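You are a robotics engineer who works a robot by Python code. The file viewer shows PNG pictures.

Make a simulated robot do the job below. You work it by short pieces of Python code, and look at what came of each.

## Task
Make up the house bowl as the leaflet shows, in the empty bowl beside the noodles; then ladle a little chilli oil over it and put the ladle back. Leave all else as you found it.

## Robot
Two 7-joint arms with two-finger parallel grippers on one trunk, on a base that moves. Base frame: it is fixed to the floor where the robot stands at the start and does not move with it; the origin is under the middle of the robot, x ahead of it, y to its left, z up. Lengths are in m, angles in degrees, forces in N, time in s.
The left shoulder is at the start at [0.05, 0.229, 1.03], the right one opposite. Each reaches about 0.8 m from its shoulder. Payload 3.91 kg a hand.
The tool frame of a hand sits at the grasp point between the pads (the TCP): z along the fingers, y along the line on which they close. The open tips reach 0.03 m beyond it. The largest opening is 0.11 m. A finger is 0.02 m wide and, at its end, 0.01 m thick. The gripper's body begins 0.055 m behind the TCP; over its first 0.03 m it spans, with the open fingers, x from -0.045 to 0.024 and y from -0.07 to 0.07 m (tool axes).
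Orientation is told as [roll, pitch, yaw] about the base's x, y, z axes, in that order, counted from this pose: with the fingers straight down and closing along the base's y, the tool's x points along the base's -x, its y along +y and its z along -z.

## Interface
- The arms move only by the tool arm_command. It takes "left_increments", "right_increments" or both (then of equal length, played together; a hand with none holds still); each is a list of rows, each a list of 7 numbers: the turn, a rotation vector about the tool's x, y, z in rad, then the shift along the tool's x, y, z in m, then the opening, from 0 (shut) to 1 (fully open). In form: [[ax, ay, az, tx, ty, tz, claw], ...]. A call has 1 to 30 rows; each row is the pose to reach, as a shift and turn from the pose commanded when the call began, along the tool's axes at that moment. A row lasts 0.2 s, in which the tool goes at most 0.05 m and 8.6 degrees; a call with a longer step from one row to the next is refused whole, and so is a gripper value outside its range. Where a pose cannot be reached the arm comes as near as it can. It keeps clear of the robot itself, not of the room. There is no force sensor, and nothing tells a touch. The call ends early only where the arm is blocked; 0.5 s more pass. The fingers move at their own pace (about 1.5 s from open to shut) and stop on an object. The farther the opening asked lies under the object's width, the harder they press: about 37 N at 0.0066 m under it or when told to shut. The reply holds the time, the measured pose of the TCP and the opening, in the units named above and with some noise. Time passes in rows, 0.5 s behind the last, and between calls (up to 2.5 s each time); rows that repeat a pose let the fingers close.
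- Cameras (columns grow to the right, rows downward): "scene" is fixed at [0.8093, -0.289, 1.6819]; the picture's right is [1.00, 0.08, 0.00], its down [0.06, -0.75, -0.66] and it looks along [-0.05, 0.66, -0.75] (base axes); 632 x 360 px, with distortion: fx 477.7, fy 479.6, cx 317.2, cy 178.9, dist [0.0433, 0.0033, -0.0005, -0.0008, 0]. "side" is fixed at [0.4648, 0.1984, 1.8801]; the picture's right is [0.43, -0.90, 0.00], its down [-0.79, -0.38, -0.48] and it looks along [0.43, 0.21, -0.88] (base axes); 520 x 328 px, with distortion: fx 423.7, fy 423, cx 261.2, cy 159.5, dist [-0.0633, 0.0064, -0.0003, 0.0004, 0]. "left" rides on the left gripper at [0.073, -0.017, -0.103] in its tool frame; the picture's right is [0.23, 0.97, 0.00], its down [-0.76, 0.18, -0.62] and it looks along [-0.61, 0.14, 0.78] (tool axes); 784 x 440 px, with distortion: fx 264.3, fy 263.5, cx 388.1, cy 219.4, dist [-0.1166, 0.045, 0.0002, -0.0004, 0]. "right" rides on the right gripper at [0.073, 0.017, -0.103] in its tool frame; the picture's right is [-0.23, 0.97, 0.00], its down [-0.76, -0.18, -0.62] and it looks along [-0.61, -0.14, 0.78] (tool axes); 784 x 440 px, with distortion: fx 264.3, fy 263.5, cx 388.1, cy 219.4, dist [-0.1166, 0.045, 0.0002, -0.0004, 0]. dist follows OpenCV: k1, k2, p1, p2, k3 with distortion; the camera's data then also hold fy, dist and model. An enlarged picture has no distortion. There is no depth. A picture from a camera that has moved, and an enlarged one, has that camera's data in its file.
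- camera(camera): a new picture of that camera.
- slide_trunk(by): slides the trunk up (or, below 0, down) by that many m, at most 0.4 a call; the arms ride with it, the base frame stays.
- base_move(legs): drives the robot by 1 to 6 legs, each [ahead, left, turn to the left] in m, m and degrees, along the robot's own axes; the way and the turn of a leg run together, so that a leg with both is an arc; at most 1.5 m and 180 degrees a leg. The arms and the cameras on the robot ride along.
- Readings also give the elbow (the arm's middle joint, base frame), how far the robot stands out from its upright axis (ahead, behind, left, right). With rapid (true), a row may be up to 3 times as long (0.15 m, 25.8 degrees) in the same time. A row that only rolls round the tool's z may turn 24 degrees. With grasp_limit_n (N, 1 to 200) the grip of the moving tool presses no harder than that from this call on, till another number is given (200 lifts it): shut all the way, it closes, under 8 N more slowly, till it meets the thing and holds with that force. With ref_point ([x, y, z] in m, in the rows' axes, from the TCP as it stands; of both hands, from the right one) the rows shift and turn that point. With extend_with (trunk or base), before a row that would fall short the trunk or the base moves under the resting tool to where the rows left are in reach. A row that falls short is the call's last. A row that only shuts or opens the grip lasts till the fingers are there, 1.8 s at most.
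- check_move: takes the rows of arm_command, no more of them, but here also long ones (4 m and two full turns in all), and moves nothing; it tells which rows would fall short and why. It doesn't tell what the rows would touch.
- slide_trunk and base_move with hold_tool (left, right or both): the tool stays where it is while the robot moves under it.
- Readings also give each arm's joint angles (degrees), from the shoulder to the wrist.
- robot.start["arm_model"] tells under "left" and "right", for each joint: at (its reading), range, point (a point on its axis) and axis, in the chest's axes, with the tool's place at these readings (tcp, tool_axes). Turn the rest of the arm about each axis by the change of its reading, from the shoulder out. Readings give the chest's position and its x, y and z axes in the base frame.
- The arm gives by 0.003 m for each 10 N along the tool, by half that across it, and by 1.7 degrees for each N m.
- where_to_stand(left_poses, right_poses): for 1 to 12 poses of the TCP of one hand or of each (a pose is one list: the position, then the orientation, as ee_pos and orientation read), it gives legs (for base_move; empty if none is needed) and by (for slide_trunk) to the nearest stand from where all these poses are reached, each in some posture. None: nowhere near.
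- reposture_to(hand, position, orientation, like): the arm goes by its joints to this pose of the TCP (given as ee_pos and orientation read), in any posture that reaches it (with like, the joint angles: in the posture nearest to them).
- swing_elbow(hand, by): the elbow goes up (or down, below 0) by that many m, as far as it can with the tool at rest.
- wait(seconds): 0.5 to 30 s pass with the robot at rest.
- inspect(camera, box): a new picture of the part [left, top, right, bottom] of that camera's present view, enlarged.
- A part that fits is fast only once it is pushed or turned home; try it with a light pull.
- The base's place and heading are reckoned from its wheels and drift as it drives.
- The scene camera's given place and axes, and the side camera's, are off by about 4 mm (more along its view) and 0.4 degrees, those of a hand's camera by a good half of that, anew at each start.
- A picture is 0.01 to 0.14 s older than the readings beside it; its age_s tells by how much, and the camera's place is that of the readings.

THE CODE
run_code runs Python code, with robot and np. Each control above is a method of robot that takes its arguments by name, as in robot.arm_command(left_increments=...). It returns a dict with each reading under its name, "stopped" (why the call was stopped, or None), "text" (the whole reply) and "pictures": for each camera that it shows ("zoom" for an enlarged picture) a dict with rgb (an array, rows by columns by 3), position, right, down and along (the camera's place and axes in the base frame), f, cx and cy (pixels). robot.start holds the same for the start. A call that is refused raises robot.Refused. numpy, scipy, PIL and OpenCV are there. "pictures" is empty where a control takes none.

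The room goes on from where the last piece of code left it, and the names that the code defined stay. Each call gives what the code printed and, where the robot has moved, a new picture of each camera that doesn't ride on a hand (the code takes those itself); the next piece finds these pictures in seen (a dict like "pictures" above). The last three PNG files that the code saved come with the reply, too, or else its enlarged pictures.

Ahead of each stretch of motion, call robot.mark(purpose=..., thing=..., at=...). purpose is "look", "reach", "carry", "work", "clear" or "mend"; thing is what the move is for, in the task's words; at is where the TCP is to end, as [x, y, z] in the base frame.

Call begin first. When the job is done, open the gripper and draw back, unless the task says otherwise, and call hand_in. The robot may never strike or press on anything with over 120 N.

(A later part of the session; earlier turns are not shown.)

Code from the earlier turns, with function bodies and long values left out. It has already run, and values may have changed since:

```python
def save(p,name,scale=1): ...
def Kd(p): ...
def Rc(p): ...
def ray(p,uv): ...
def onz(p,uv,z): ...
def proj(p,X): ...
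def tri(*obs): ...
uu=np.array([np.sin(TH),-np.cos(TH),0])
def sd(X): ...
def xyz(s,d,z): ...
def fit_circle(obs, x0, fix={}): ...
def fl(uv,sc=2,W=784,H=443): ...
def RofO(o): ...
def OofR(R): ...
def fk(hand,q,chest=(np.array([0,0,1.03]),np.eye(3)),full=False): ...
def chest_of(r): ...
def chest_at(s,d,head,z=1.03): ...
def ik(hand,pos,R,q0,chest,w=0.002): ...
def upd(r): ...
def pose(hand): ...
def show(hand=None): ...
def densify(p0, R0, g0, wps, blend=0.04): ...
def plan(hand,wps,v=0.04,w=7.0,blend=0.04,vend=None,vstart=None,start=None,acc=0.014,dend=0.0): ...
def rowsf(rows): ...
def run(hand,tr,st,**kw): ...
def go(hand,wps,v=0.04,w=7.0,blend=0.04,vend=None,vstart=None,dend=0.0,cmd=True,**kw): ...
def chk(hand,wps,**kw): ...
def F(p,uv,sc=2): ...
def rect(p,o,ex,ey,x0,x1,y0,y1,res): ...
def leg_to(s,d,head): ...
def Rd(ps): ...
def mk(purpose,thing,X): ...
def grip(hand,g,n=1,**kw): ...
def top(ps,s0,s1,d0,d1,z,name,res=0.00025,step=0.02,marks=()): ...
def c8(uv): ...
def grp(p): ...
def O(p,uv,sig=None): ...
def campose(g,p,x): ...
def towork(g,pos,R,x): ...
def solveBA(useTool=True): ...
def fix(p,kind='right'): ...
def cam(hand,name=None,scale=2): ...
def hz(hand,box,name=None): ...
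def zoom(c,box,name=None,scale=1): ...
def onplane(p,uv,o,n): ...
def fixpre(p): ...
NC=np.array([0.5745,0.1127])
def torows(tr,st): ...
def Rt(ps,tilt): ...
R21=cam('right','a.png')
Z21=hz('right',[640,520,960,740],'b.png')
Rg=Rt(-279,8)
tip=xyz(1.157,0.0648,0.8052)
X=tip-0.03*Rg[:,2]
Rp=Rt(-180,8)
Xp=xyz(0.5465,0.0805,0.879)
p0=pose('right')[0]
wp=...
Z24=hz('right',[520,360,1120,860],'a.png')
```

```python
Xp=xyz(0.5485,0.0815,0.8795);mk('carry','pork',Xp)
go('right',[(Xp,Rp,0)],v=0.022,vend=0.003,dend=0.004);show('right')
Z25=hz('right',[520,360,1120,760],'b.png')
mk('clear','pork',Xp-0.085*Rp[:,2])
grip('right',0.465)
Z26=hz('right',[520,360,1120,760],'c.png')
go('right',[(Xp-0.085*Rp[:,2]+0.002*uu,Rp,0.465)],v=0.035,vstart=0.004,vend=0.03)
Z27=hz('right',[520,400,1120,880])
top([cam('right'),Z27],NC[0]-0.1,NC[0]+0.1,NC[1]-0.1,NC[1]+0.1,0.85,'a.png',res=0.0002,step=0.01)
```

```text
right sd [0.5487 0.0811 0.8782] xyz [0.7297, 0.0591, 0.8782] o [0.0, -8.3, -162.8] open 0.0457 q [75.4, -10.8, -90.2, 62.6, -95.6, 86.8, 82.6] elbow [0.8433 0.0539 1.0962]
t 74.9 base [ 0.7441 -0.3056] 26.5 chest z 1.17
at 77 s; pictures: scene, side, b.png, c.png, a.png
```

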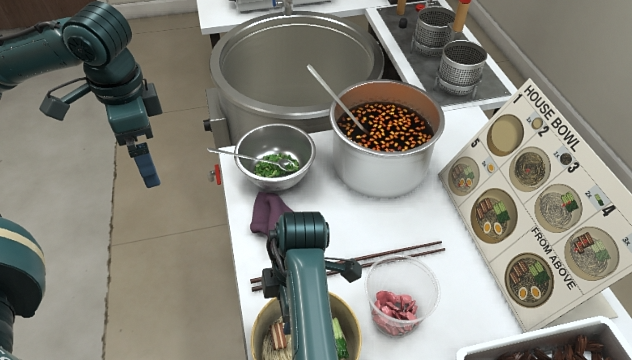

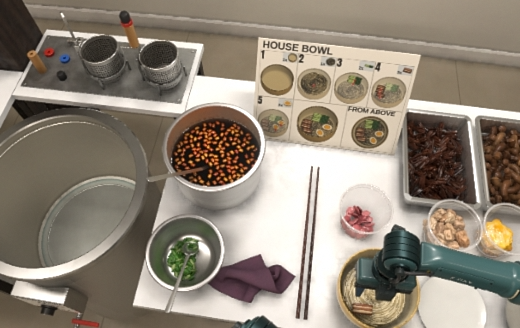

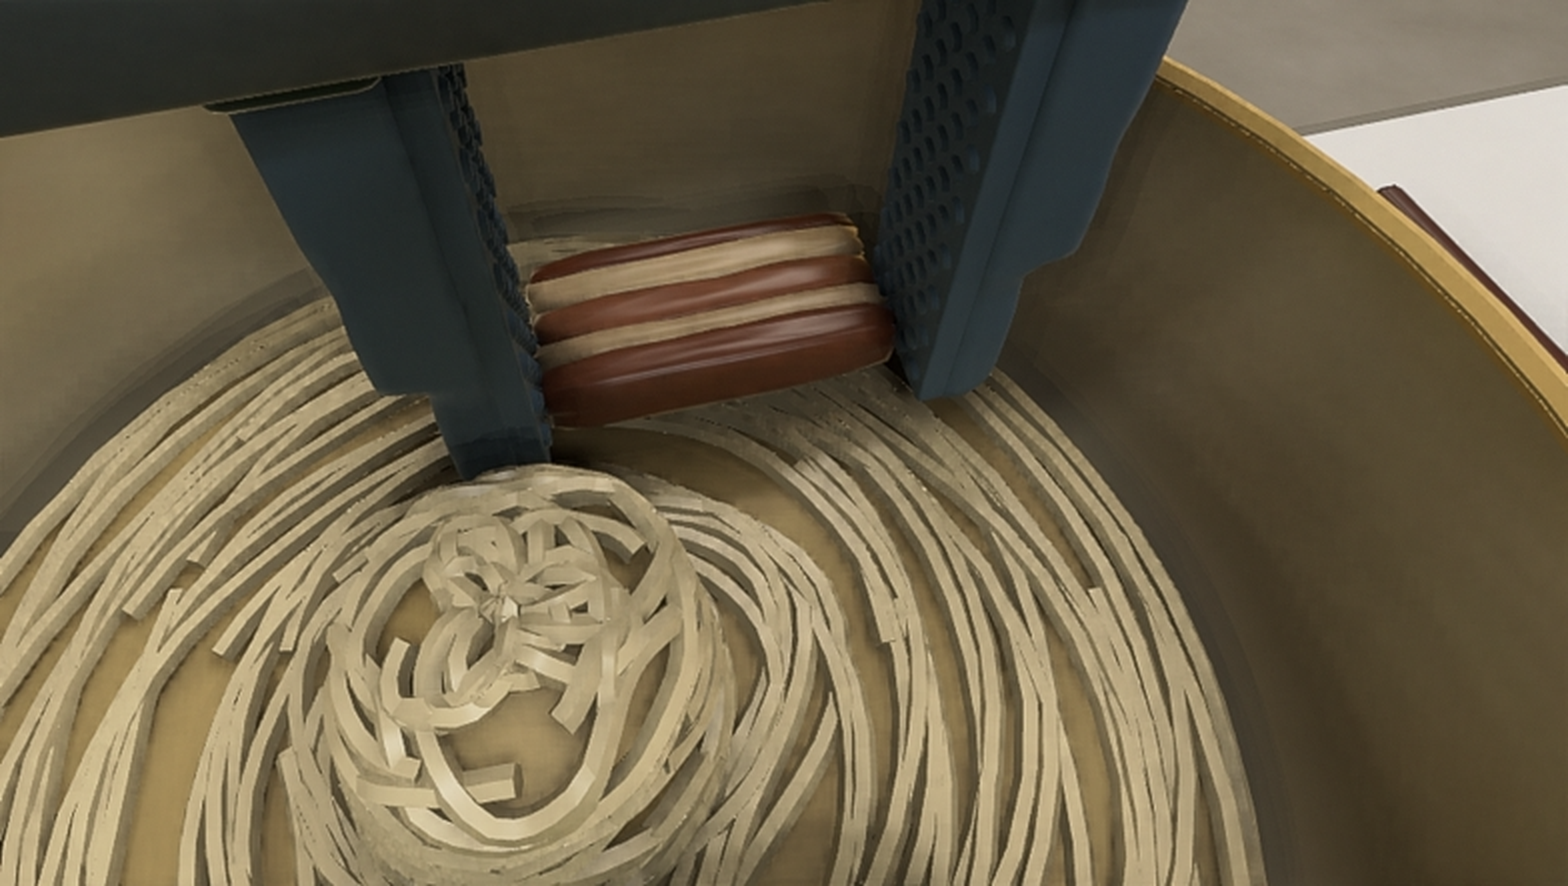

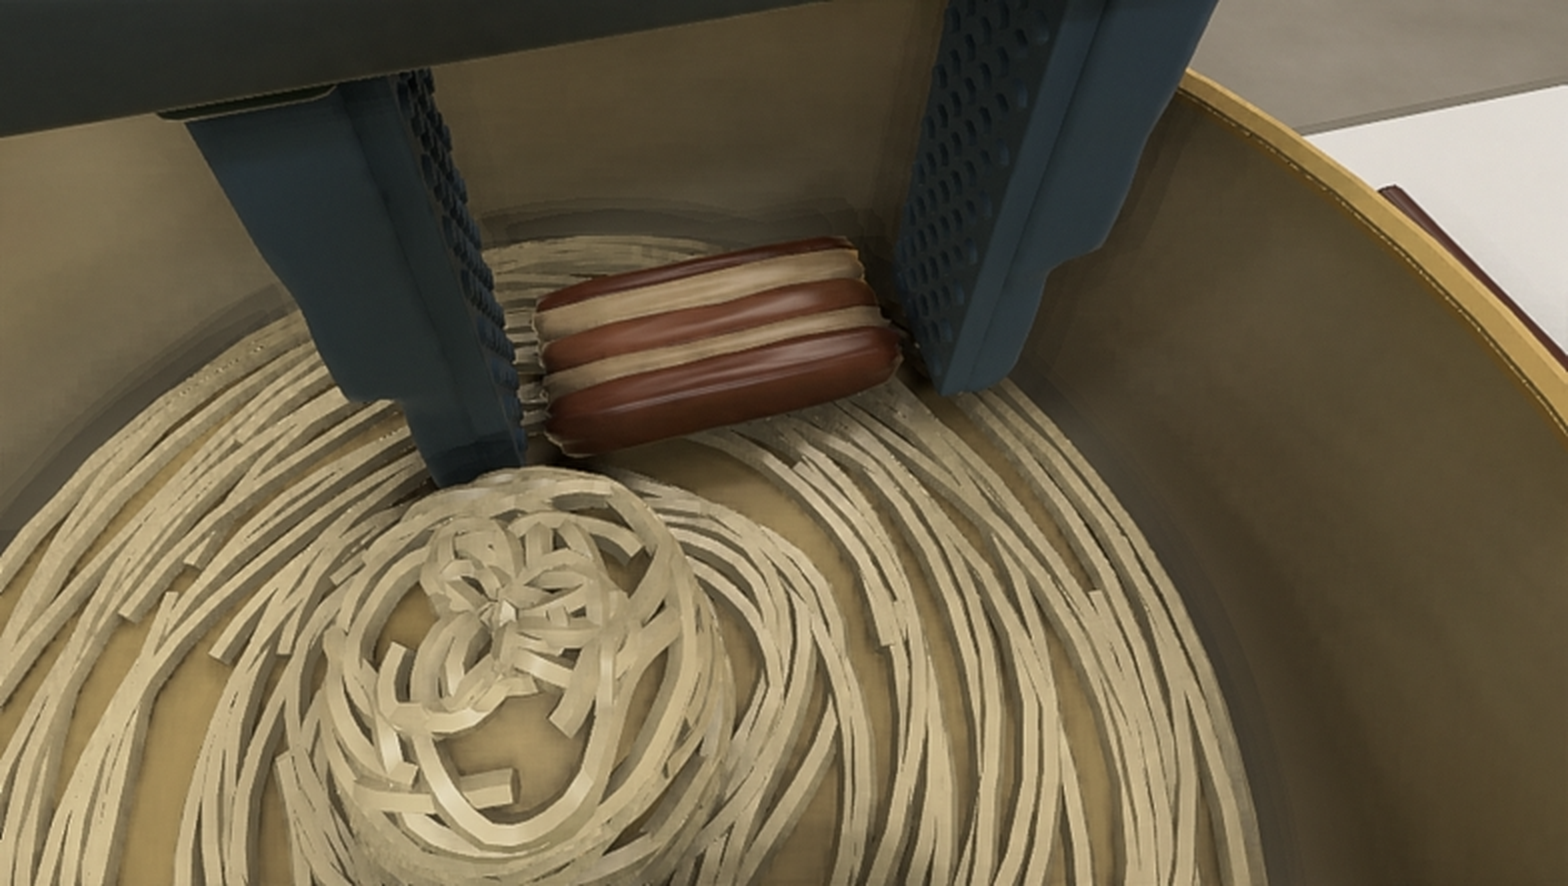

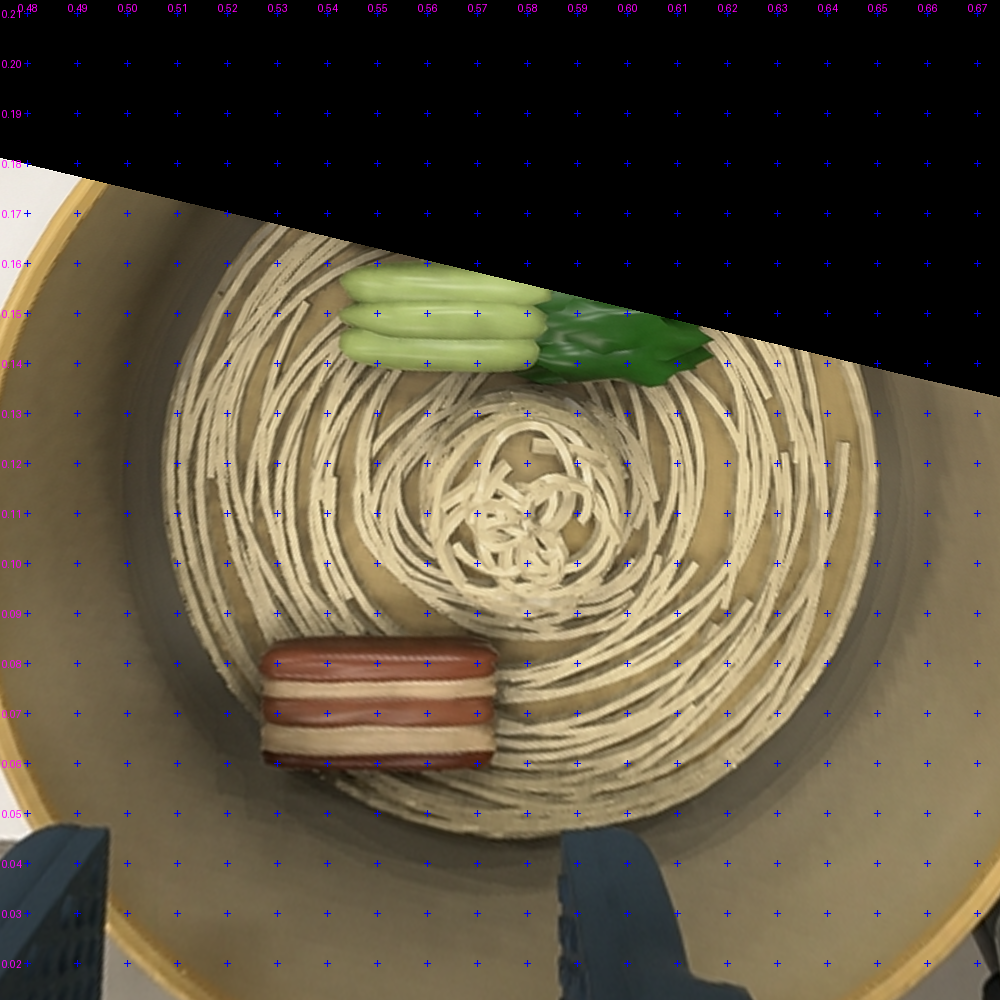

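```python
X=xyz(1.287,0.055,0.93);mk('reach','pork',X)
wp=[(xyz(0.60,0.10,1.035),Rt(-182,6),0.42),(xyz(0.95,0.11,1.06),Rd(-195),0.34),(xyz(1.25,0.065,1.02),Rd(-208),0.32),(X,Rd(-208),0.31)]
go('right',wp,v=0.045,w=8.3,blend=0.06,vstart=0.02);show('right')
R28=cam('right');Z28=hz('right',[560,500,1020,860],'a.png')
top([R28,Z28],1.24,1.44,0.0,0.19,0.809,'b.png',res=0.0002,step=0.01)
```

```text
right sd [1.2861 0.055  0.9283] xyz [0.9266, -0.652, 0.9283] o [0.3, 0.1, 169.2] open 0.035 q [74.2, 106.2, -86.8, 99.0, -87.7, 77.5, 29.9] elbow [ 1.275  -0.2369  1.184 ]
t 81.4 base [ 0.7441 -0.3056] 26.5 chest z 1.1644
at 81 s; pictures: scene, side, a.png, b.png
```

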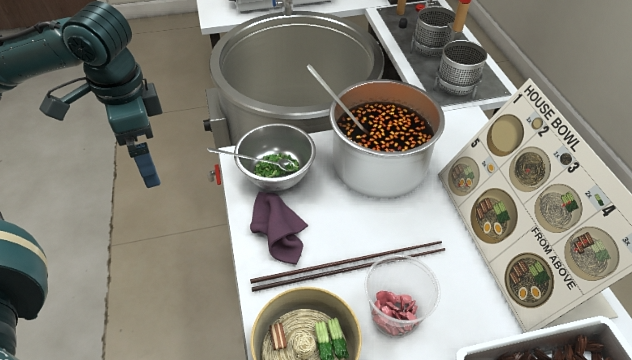

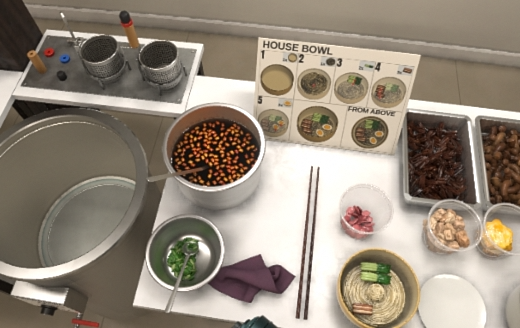

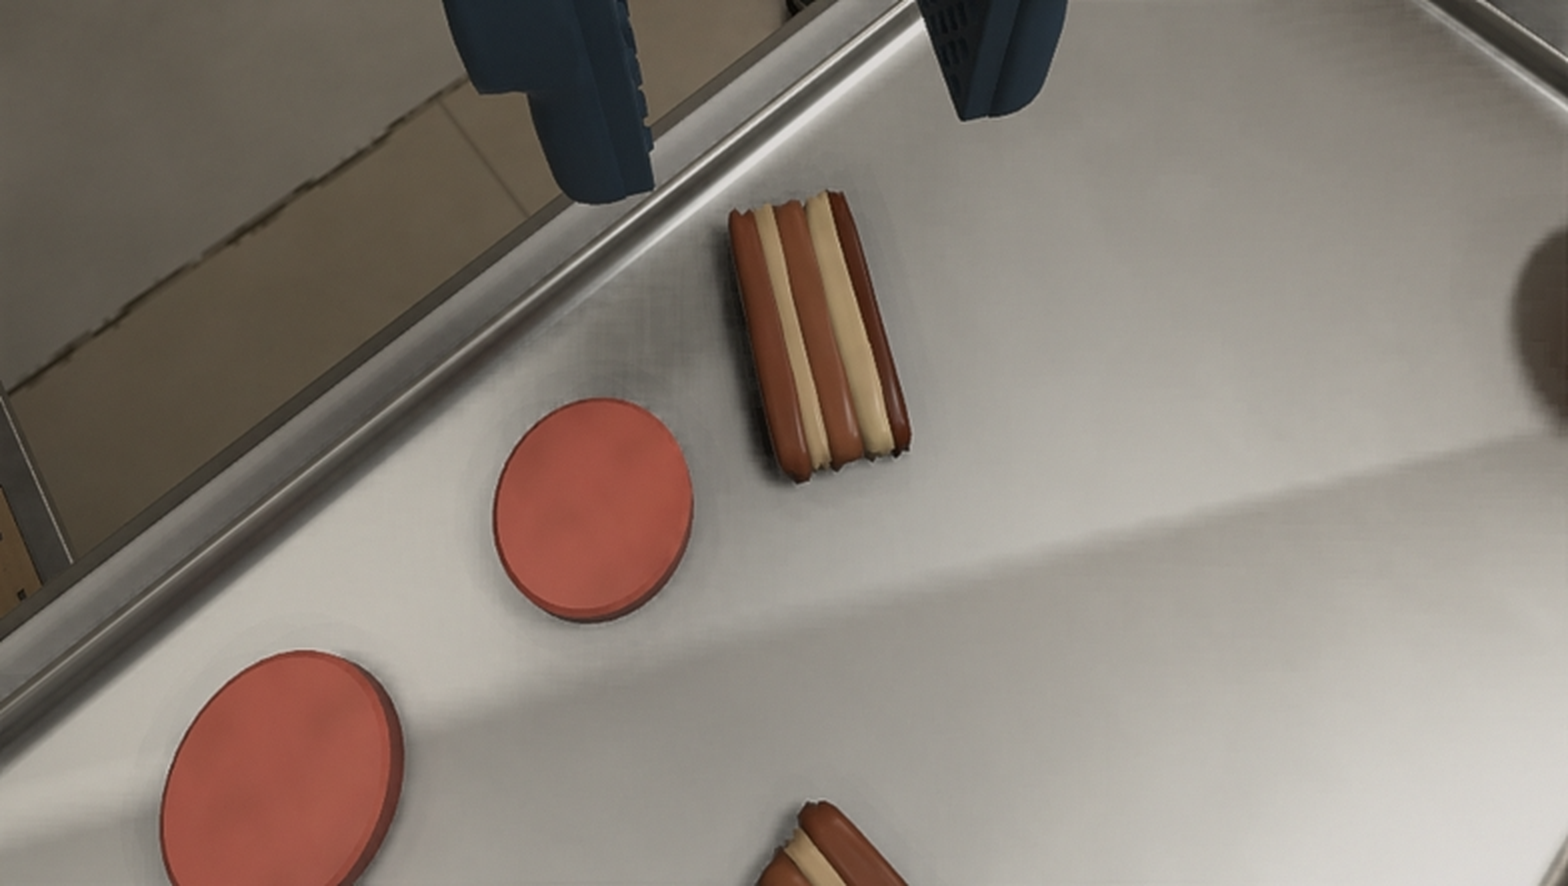

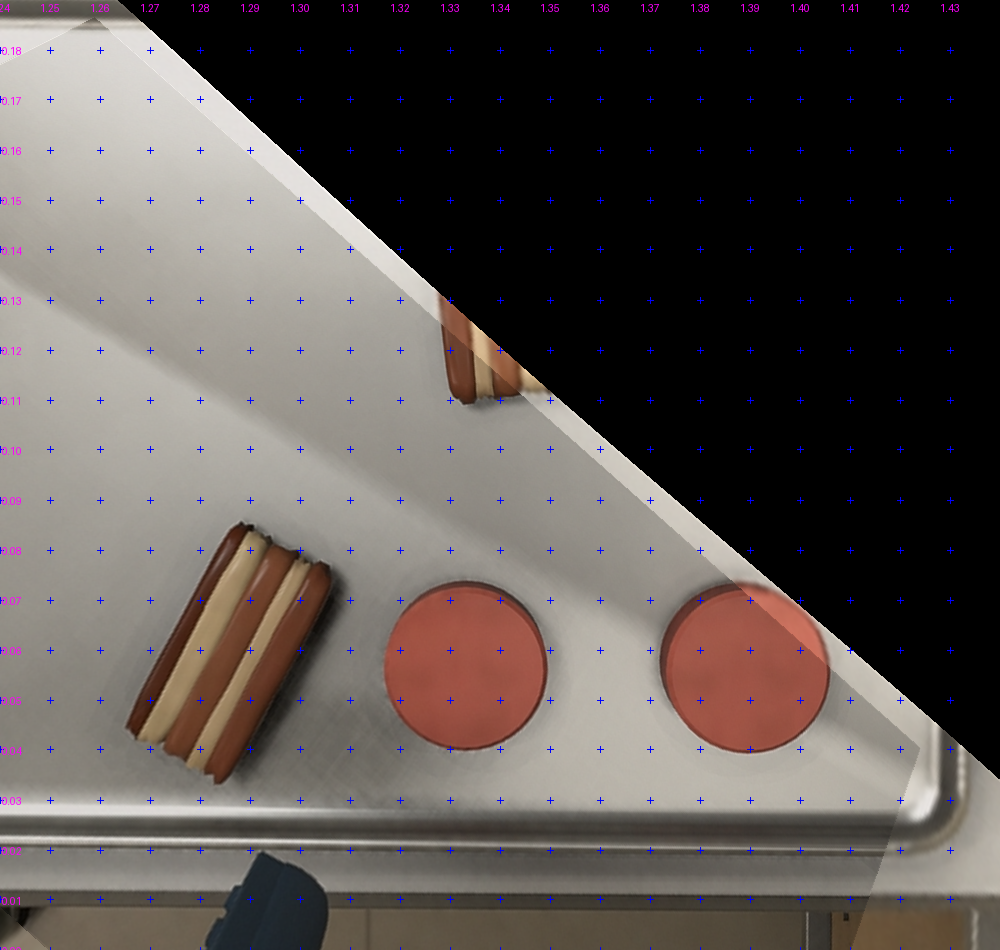

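```python
X=xyz(1.2848,0.0568,0.8358);mk('reach','pork',X)
go('right',[(xyz(1.2848,0.0568,0.88),Rd(-208),0.30),(X,Rd(-208),0.29)],v=0.028,vend=0.003,dend=0.005);show('right')
Z29=hz('right',[540,380,1060,720],'b.png')
r=grip('right',0.0,grasp_limit_n=8);show('right')
Z30=hz('right',[540,380,1060,720],'c.png')
zg=pose('right')[0][2]
if 0.019<r['right_opening']<0.026:
    Xp=xyz(0.5325,0.097,0.885);mk('carry','pork',Xp)
    wp=[(xyz(1.2848,0.0568,0.95),Rd(-208),0),(xyz(1.24,0.08,1.035),Rd(-200),0),(xyz(0.92,0.11,1.055),Rd(-148),0),(xyz(0.58,0.098,1.02),Rd(-97),0),(xyz(0.5325,0.097,0.94),Rd(-90),0)]
    go('right',wp,v=0.045,w=8.3,blend=0.06);show('right')
    Z31=hz('right',[520,360,1120,860])
    top([cam('right'),Z31],NC[0]-0.1,NC[0]+0.1,NC[1]-0.1,NC[1]+0.1,0.85,'a.png',res=0.0002,step=0.01)
```

```text
right sd [1.2863 0.0571 0.8359] xyz [0.9287, -0.6516, 0.8359] o [0.2, -0.1, 169.3] open 0.0325 q [67.0, 99.5, -96.9, 93.6, -88.0, 60.4, 30.6] elbow [ 1.275  -0.2019  1.1748]
t 83.1 base [ 0.7441 -0.3056] 26.5 chest z 1.1644
right sd [1.2863 0.0571 0.8359] xyz [0.9287, -0.6516, 0.8359] o [0.2, -0.1, 169.3] open 0.0215 q [67.0, 99.5, -96.9, 93.6, -88.0, 60.4, 30.6] elbow [ 1.275  -0.2019  1.1748]
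t 84.3 base [ 0.7441 -0.3056] 26.5 chest z 1.1644
right sd [0.5314 0.0973 0.9399] xyz [0.74, 0.0805, 0.9399] o [0.2, 0.0, -72.6] open 0.0214 q [82.5, -13.3, -89.6, 63.4, -97.6, 88.6, -4.1] elbow [0.8268 0.0548 1.1391]
t 89.6 base [ 0.7441 -0.3056] 26.5 chest z 1.1787
at 90 s; pictures: scene, side, b.png, c.png, a.png
```

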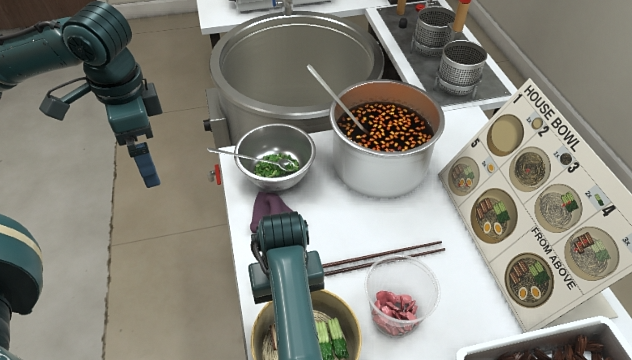

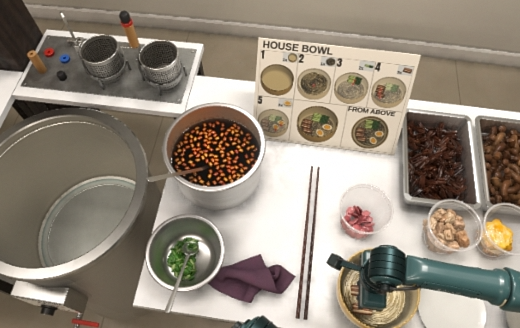

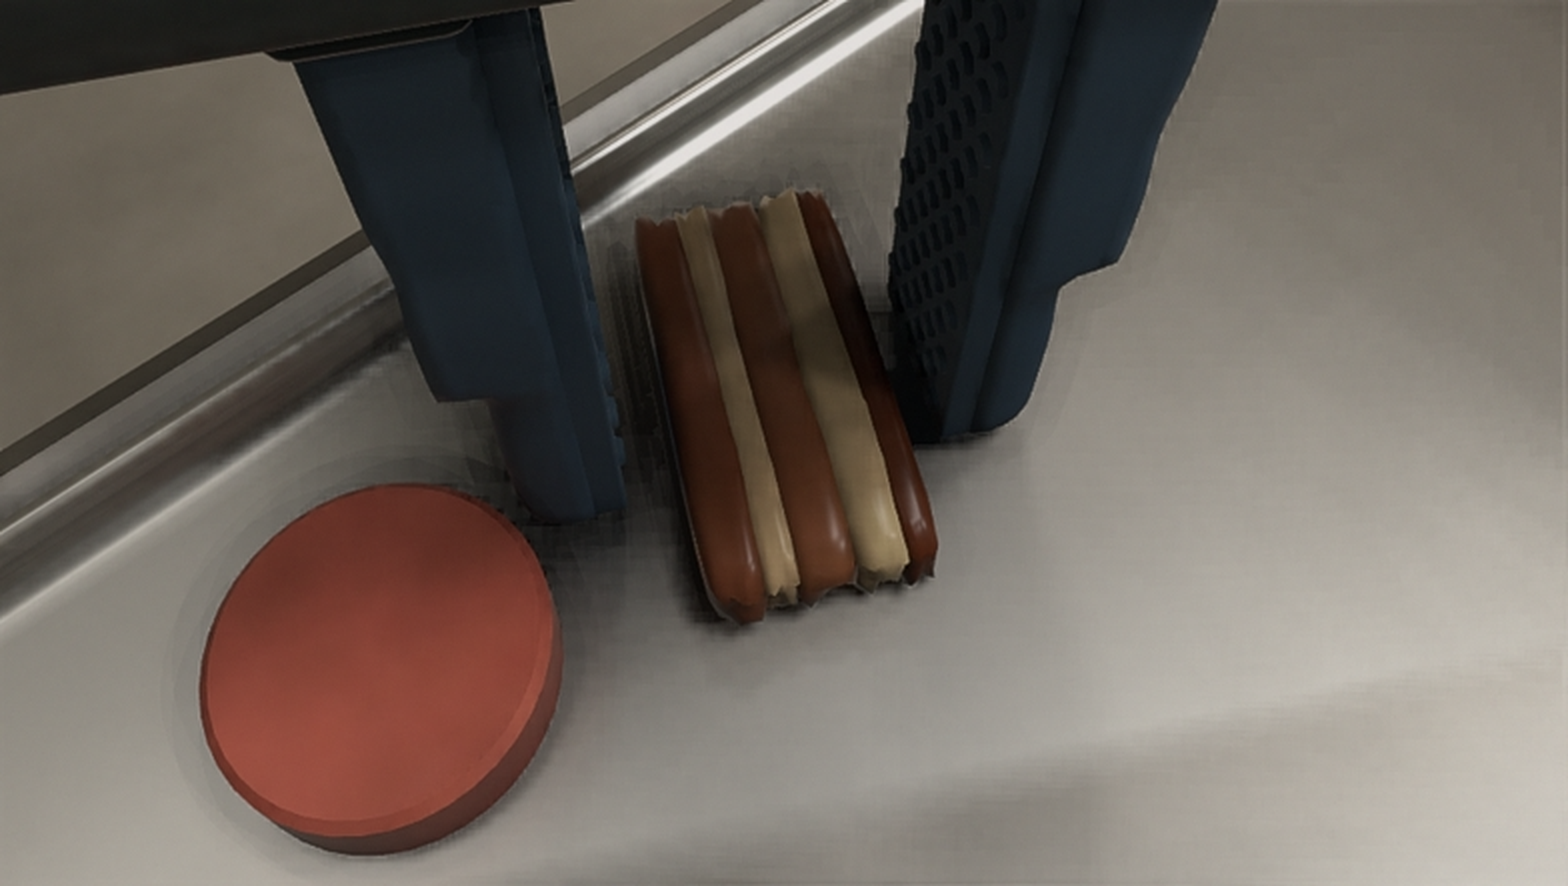

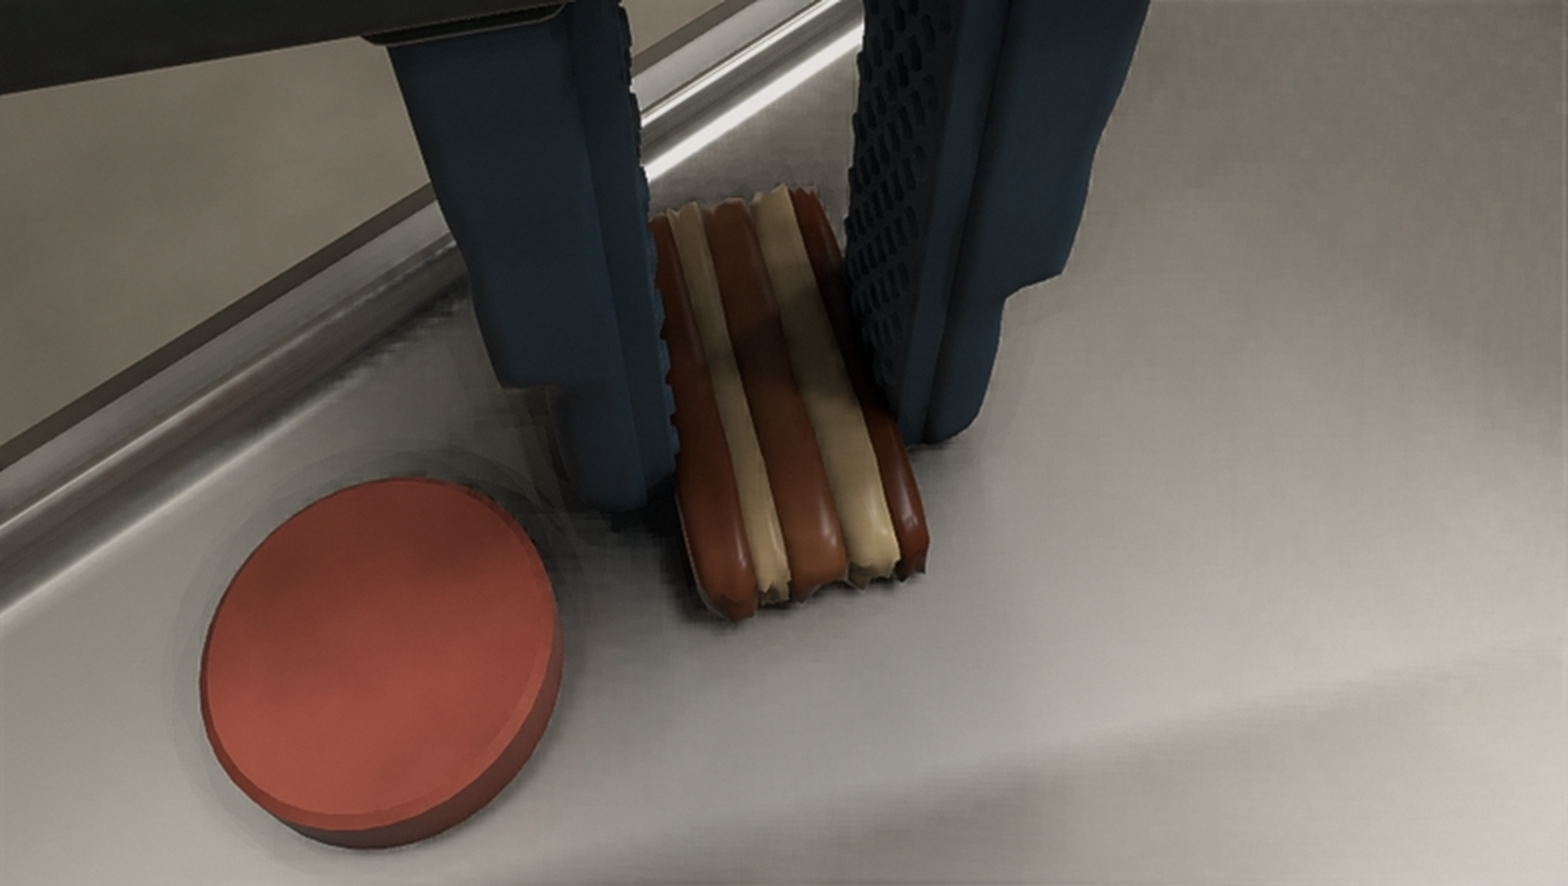

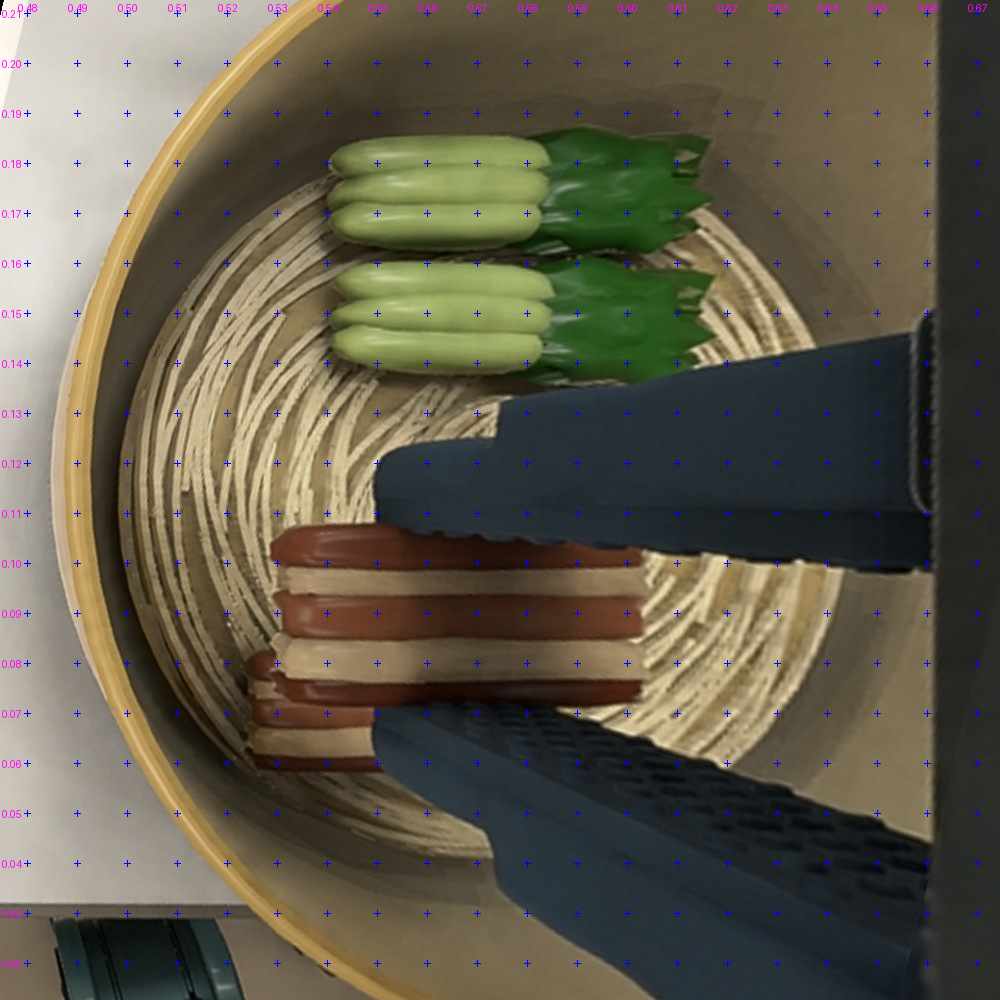

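```python
Xp=xyz(0.5325,0.0965,0.8845);mk('carry','pork',Xp)
go('right',[(Xp,Rd(-90),0)],v=0.022,vend=0.003,dend=0.004);show('right')
Z32=hz('right',[540,380,1060,720],'b.png')
mk('clear','pork',Xp+[0,0,0.08])
grip('right',0.255)
go('right',[(xyz(0.533,0.0965,0.965),Rd(-90),0.255)],v=0.035,vstart=0.004,vend=0.03)
Z33=hz('right',[520,360,1120,860])
top([cam('right'),Z33],NC[0]-0.1,NC[0]+0.1,NC[1]-0.1,NC[1]+0.1,0.85,'c.png',res=0.0002,step=0.01)
X=xyz(1.340,0.132,0.93);mk('reach','pork',X)
wp=[(xyz(0.59,0.10,1.035),Rd(-95),0.3),(xyz(0.95,0.115,1.06),Rd(-135),0.34),(xyz(1.30,0.13,1.02),Rd(-170),0.34),(X,Rd(-174),0.34)]
go('right',wp,v=0.045,w=8.3,blend=0.06,vstart=0.02);show('right')
R34=cam('right');Z34=hz('right',[500,500,1020,880])
top([R34,Z34],1.26,1.46,0.02,0.21,0.809,'a.png',res=0.0002,step=0.01)
```

```text
right sd [0.5343 0.0964 0.8842] xyz [0.74, 0.0774, 0.8842] o [0.1, 0.0, -72.7] open 0.0214 q [77.3, -13.7, -93.7, 61.0, -100.7, 83.4, -5.1] elbow [0.8271 0.0499 1.114 ]
t 90.8 base [ 0.7441 -0.3056] 26.5 chest z 1.1787
right sd [1.34   0.1324 0.9288] xyz [1.0166, -0.6802, 0.9288] o [-0.1, -0.2, -156.2] open 0.037 q [68.1, 89.9, -79.7, 70.9, -86.1, 79.2, -16.6] elbow [ 1.2699 -0.1548  1.1739]
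t 97.6 base [ 0.7441 -0.3056] 26.5 chest z 1.1787
at 98 s; pictures: scene, side, b.png, c.png, a.png
```

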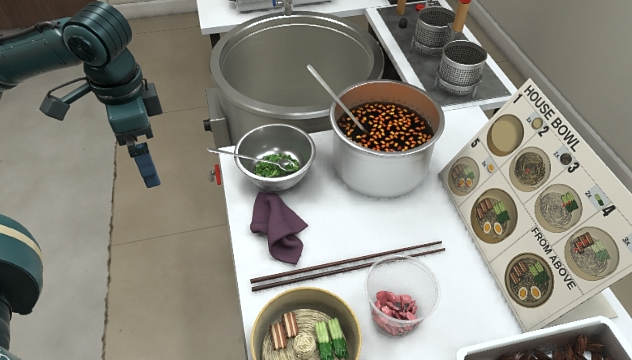

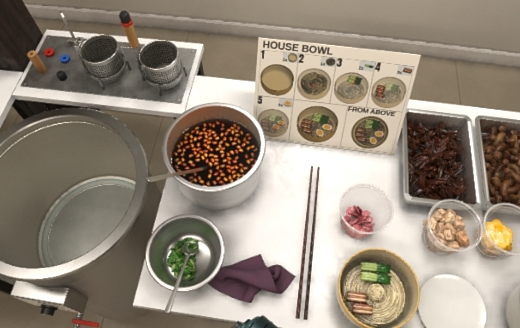

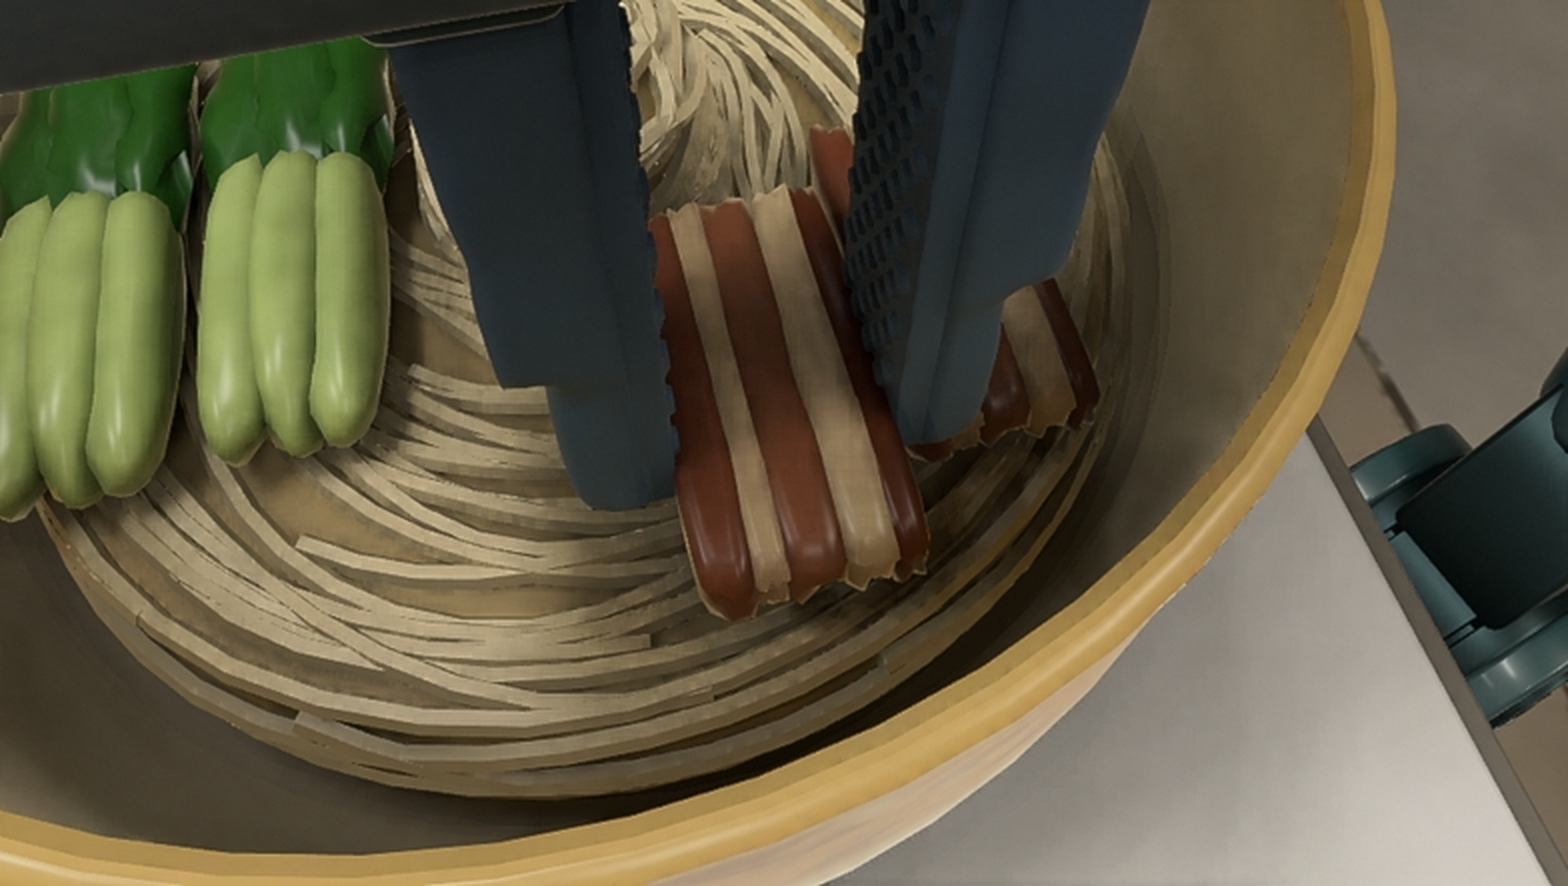

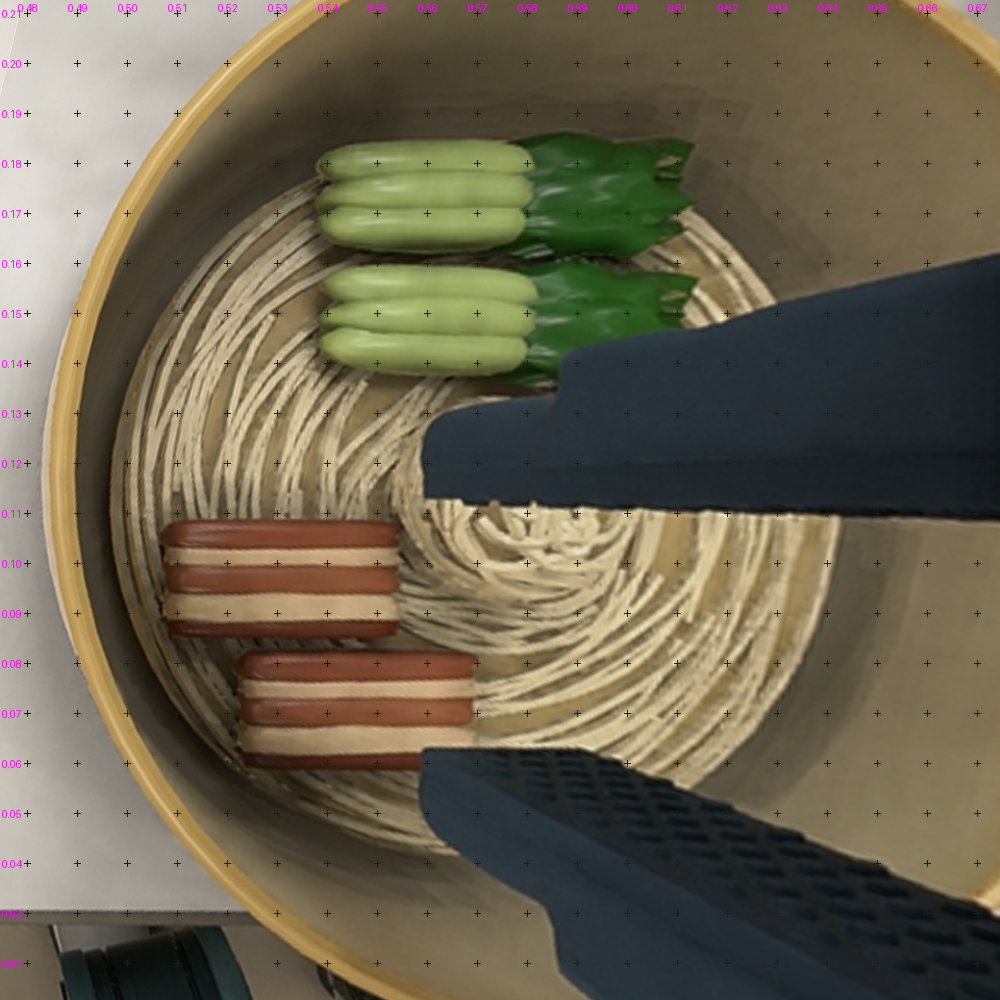

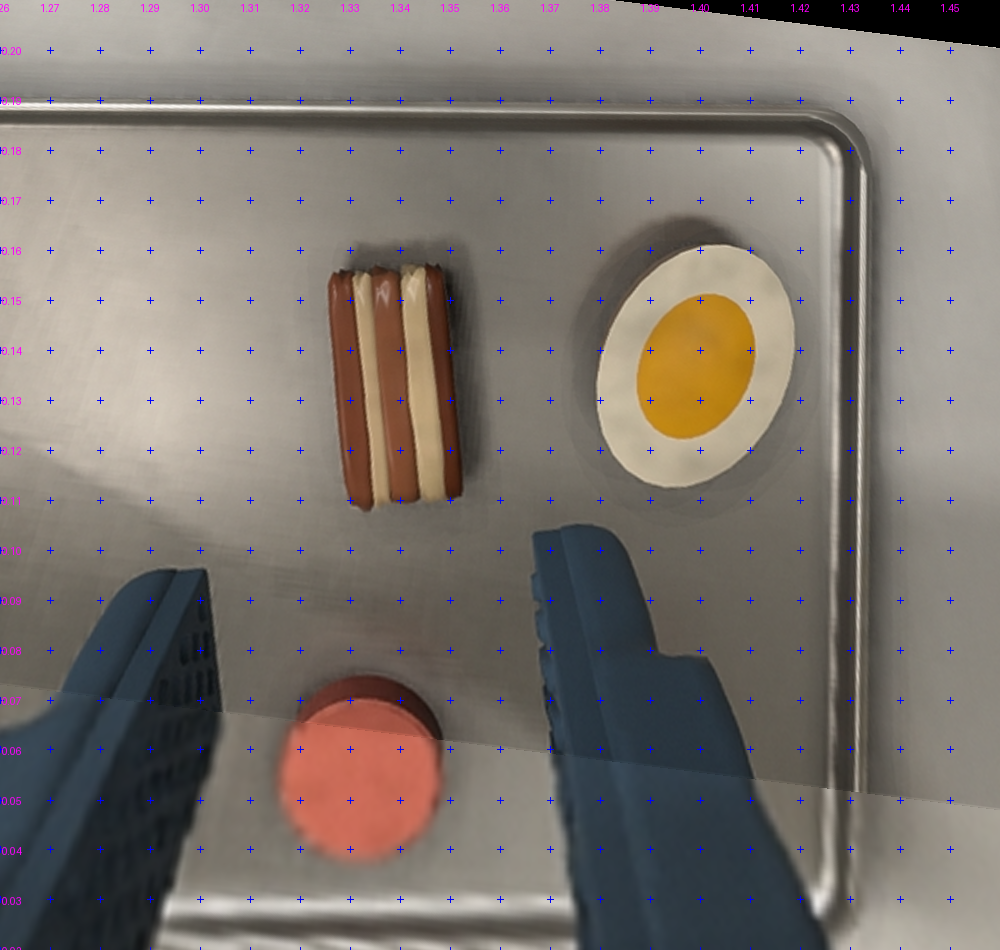

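```python
X=xyz(1.3395,0.1285,0.8358);mk('reach','pork',X)
go('right',[(xyz(1.3395,0.1285,0.88),Rd(-174.5),0.32),(X,Rd(-174.5),0.30)],v=0.028,vend=0.003,dend=0.005);show('right')
r=grip('right',0.0,grasp_limit_n=8);show('right')
Z35=hz('right',[540,380,1060,720],'c.png')
wp=[(xyz(1.3395,0.1285,0.95),Rd(-174.5),0),(xyz(1.29,0.125,1.035),Rd(-180),0),(xyz(0.92,0.12,1.055),Rd(-222),0),(xyz(0.575,0.122,1.02),Rd(-264),0),(xyz(0.526,0.1225,0.94),Rd(-270),0)]
chk('right',wp+[(xyz(0.526,0.1225,0.885),Rd(-270),0)],v=0.045,w=8.3)
```

```text
right sd [1.3389 0.1273 0.8352] xyz [1.0114, -0.6807, 0.8352] o [-0.1, -0.4, -157.0] open 0.0341 q [58.2, 84.4, -85.7, 65.1, -80.5, 64.3, -18.1] elbow [ 1.2612 -0.1312  1.1525]
t 99.5 base [ 0.7441 -0.3056] 26.5 chest z 1.1787
right sd [1.3389 0.1273 0.8351] xyz [1.0114, -0.6807, 0.8351] o [-0.1, -0.4, -157.0] open 0.0215 q [58.1, 84.4, -85.7, 65.1, -80.5, 64.3, -18.1] elbow [ 1.2612 -0.1312  1.1525]
t 100.9 base [ 0.7441 -0.3056] 26.5 chest z 1.1787
26 every row is in reach
at 101 s; pictures: scene, side, c.png
```

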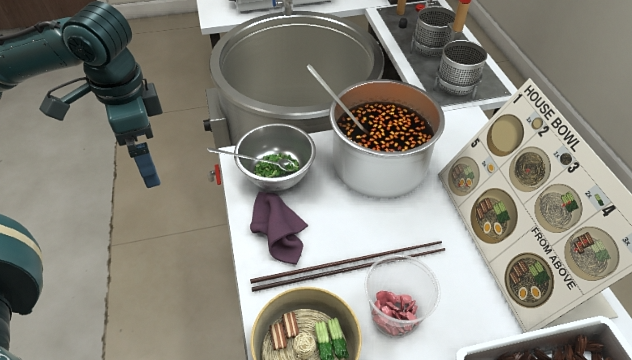

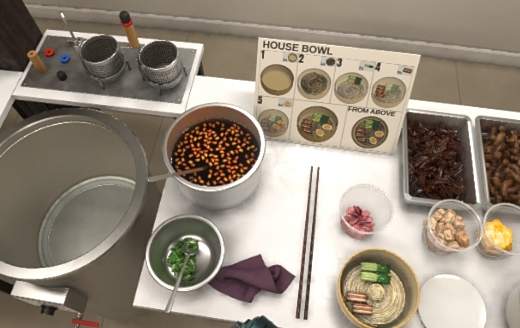

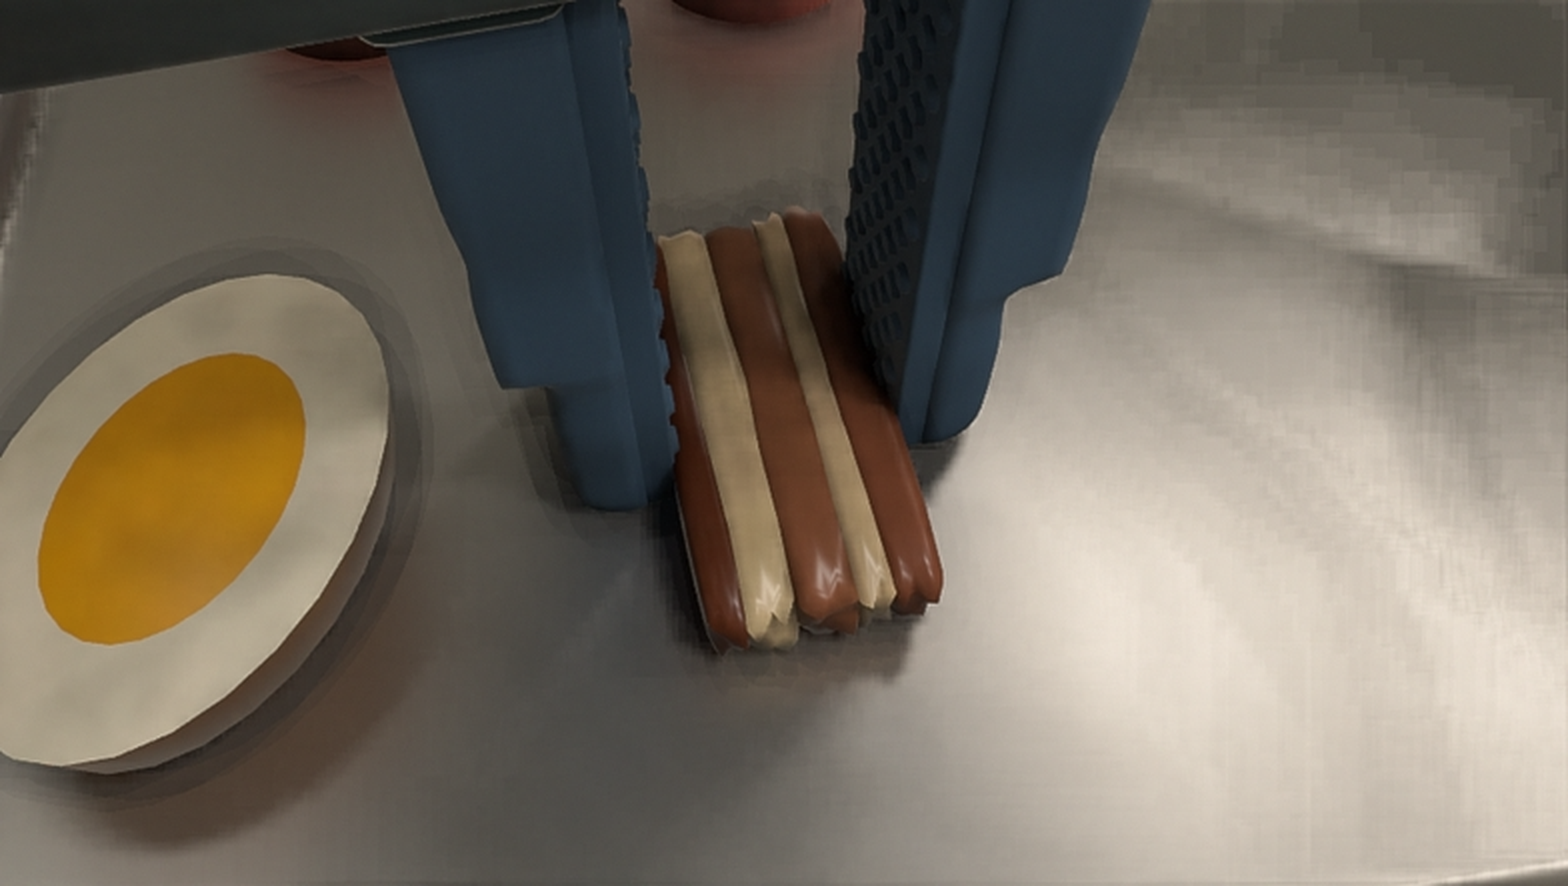

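```python
mk('carry','pork',xyz(0.525,0.1225,0.885))
wp[-1]=(xyz(0.525,0.1225,0.94),Rd(-270),0)
go('right',wp,v=0.045,w=8.3,blend=0.06);show('right')
Z36=hz('right',[520,360,1120,880],'b.png')
top([cam('right'),Z36],NC[0]-0.1,NC[0]+0.1,NC[1]-0.1,NC[1]+0.1,0.851,'a.png',res=0.0002,step=0.01)
```

```text
right sd [0.5235 0.1233 0.9395] xyz [0.7624, 0.0958, 0.9395] o [0.3, 0.1, 107.6] open 0.0215 q [82.8, -16.6, -87.9, 53.3, -97.9, 89.4, 168.7] elbow [0.8125 0.0462 1.1381]
t 106.3 base [ 0.7441 -0.3056] 26.5 chest z 1.1724
at 106 s; pictures: scene, side, b.png, a.png
```

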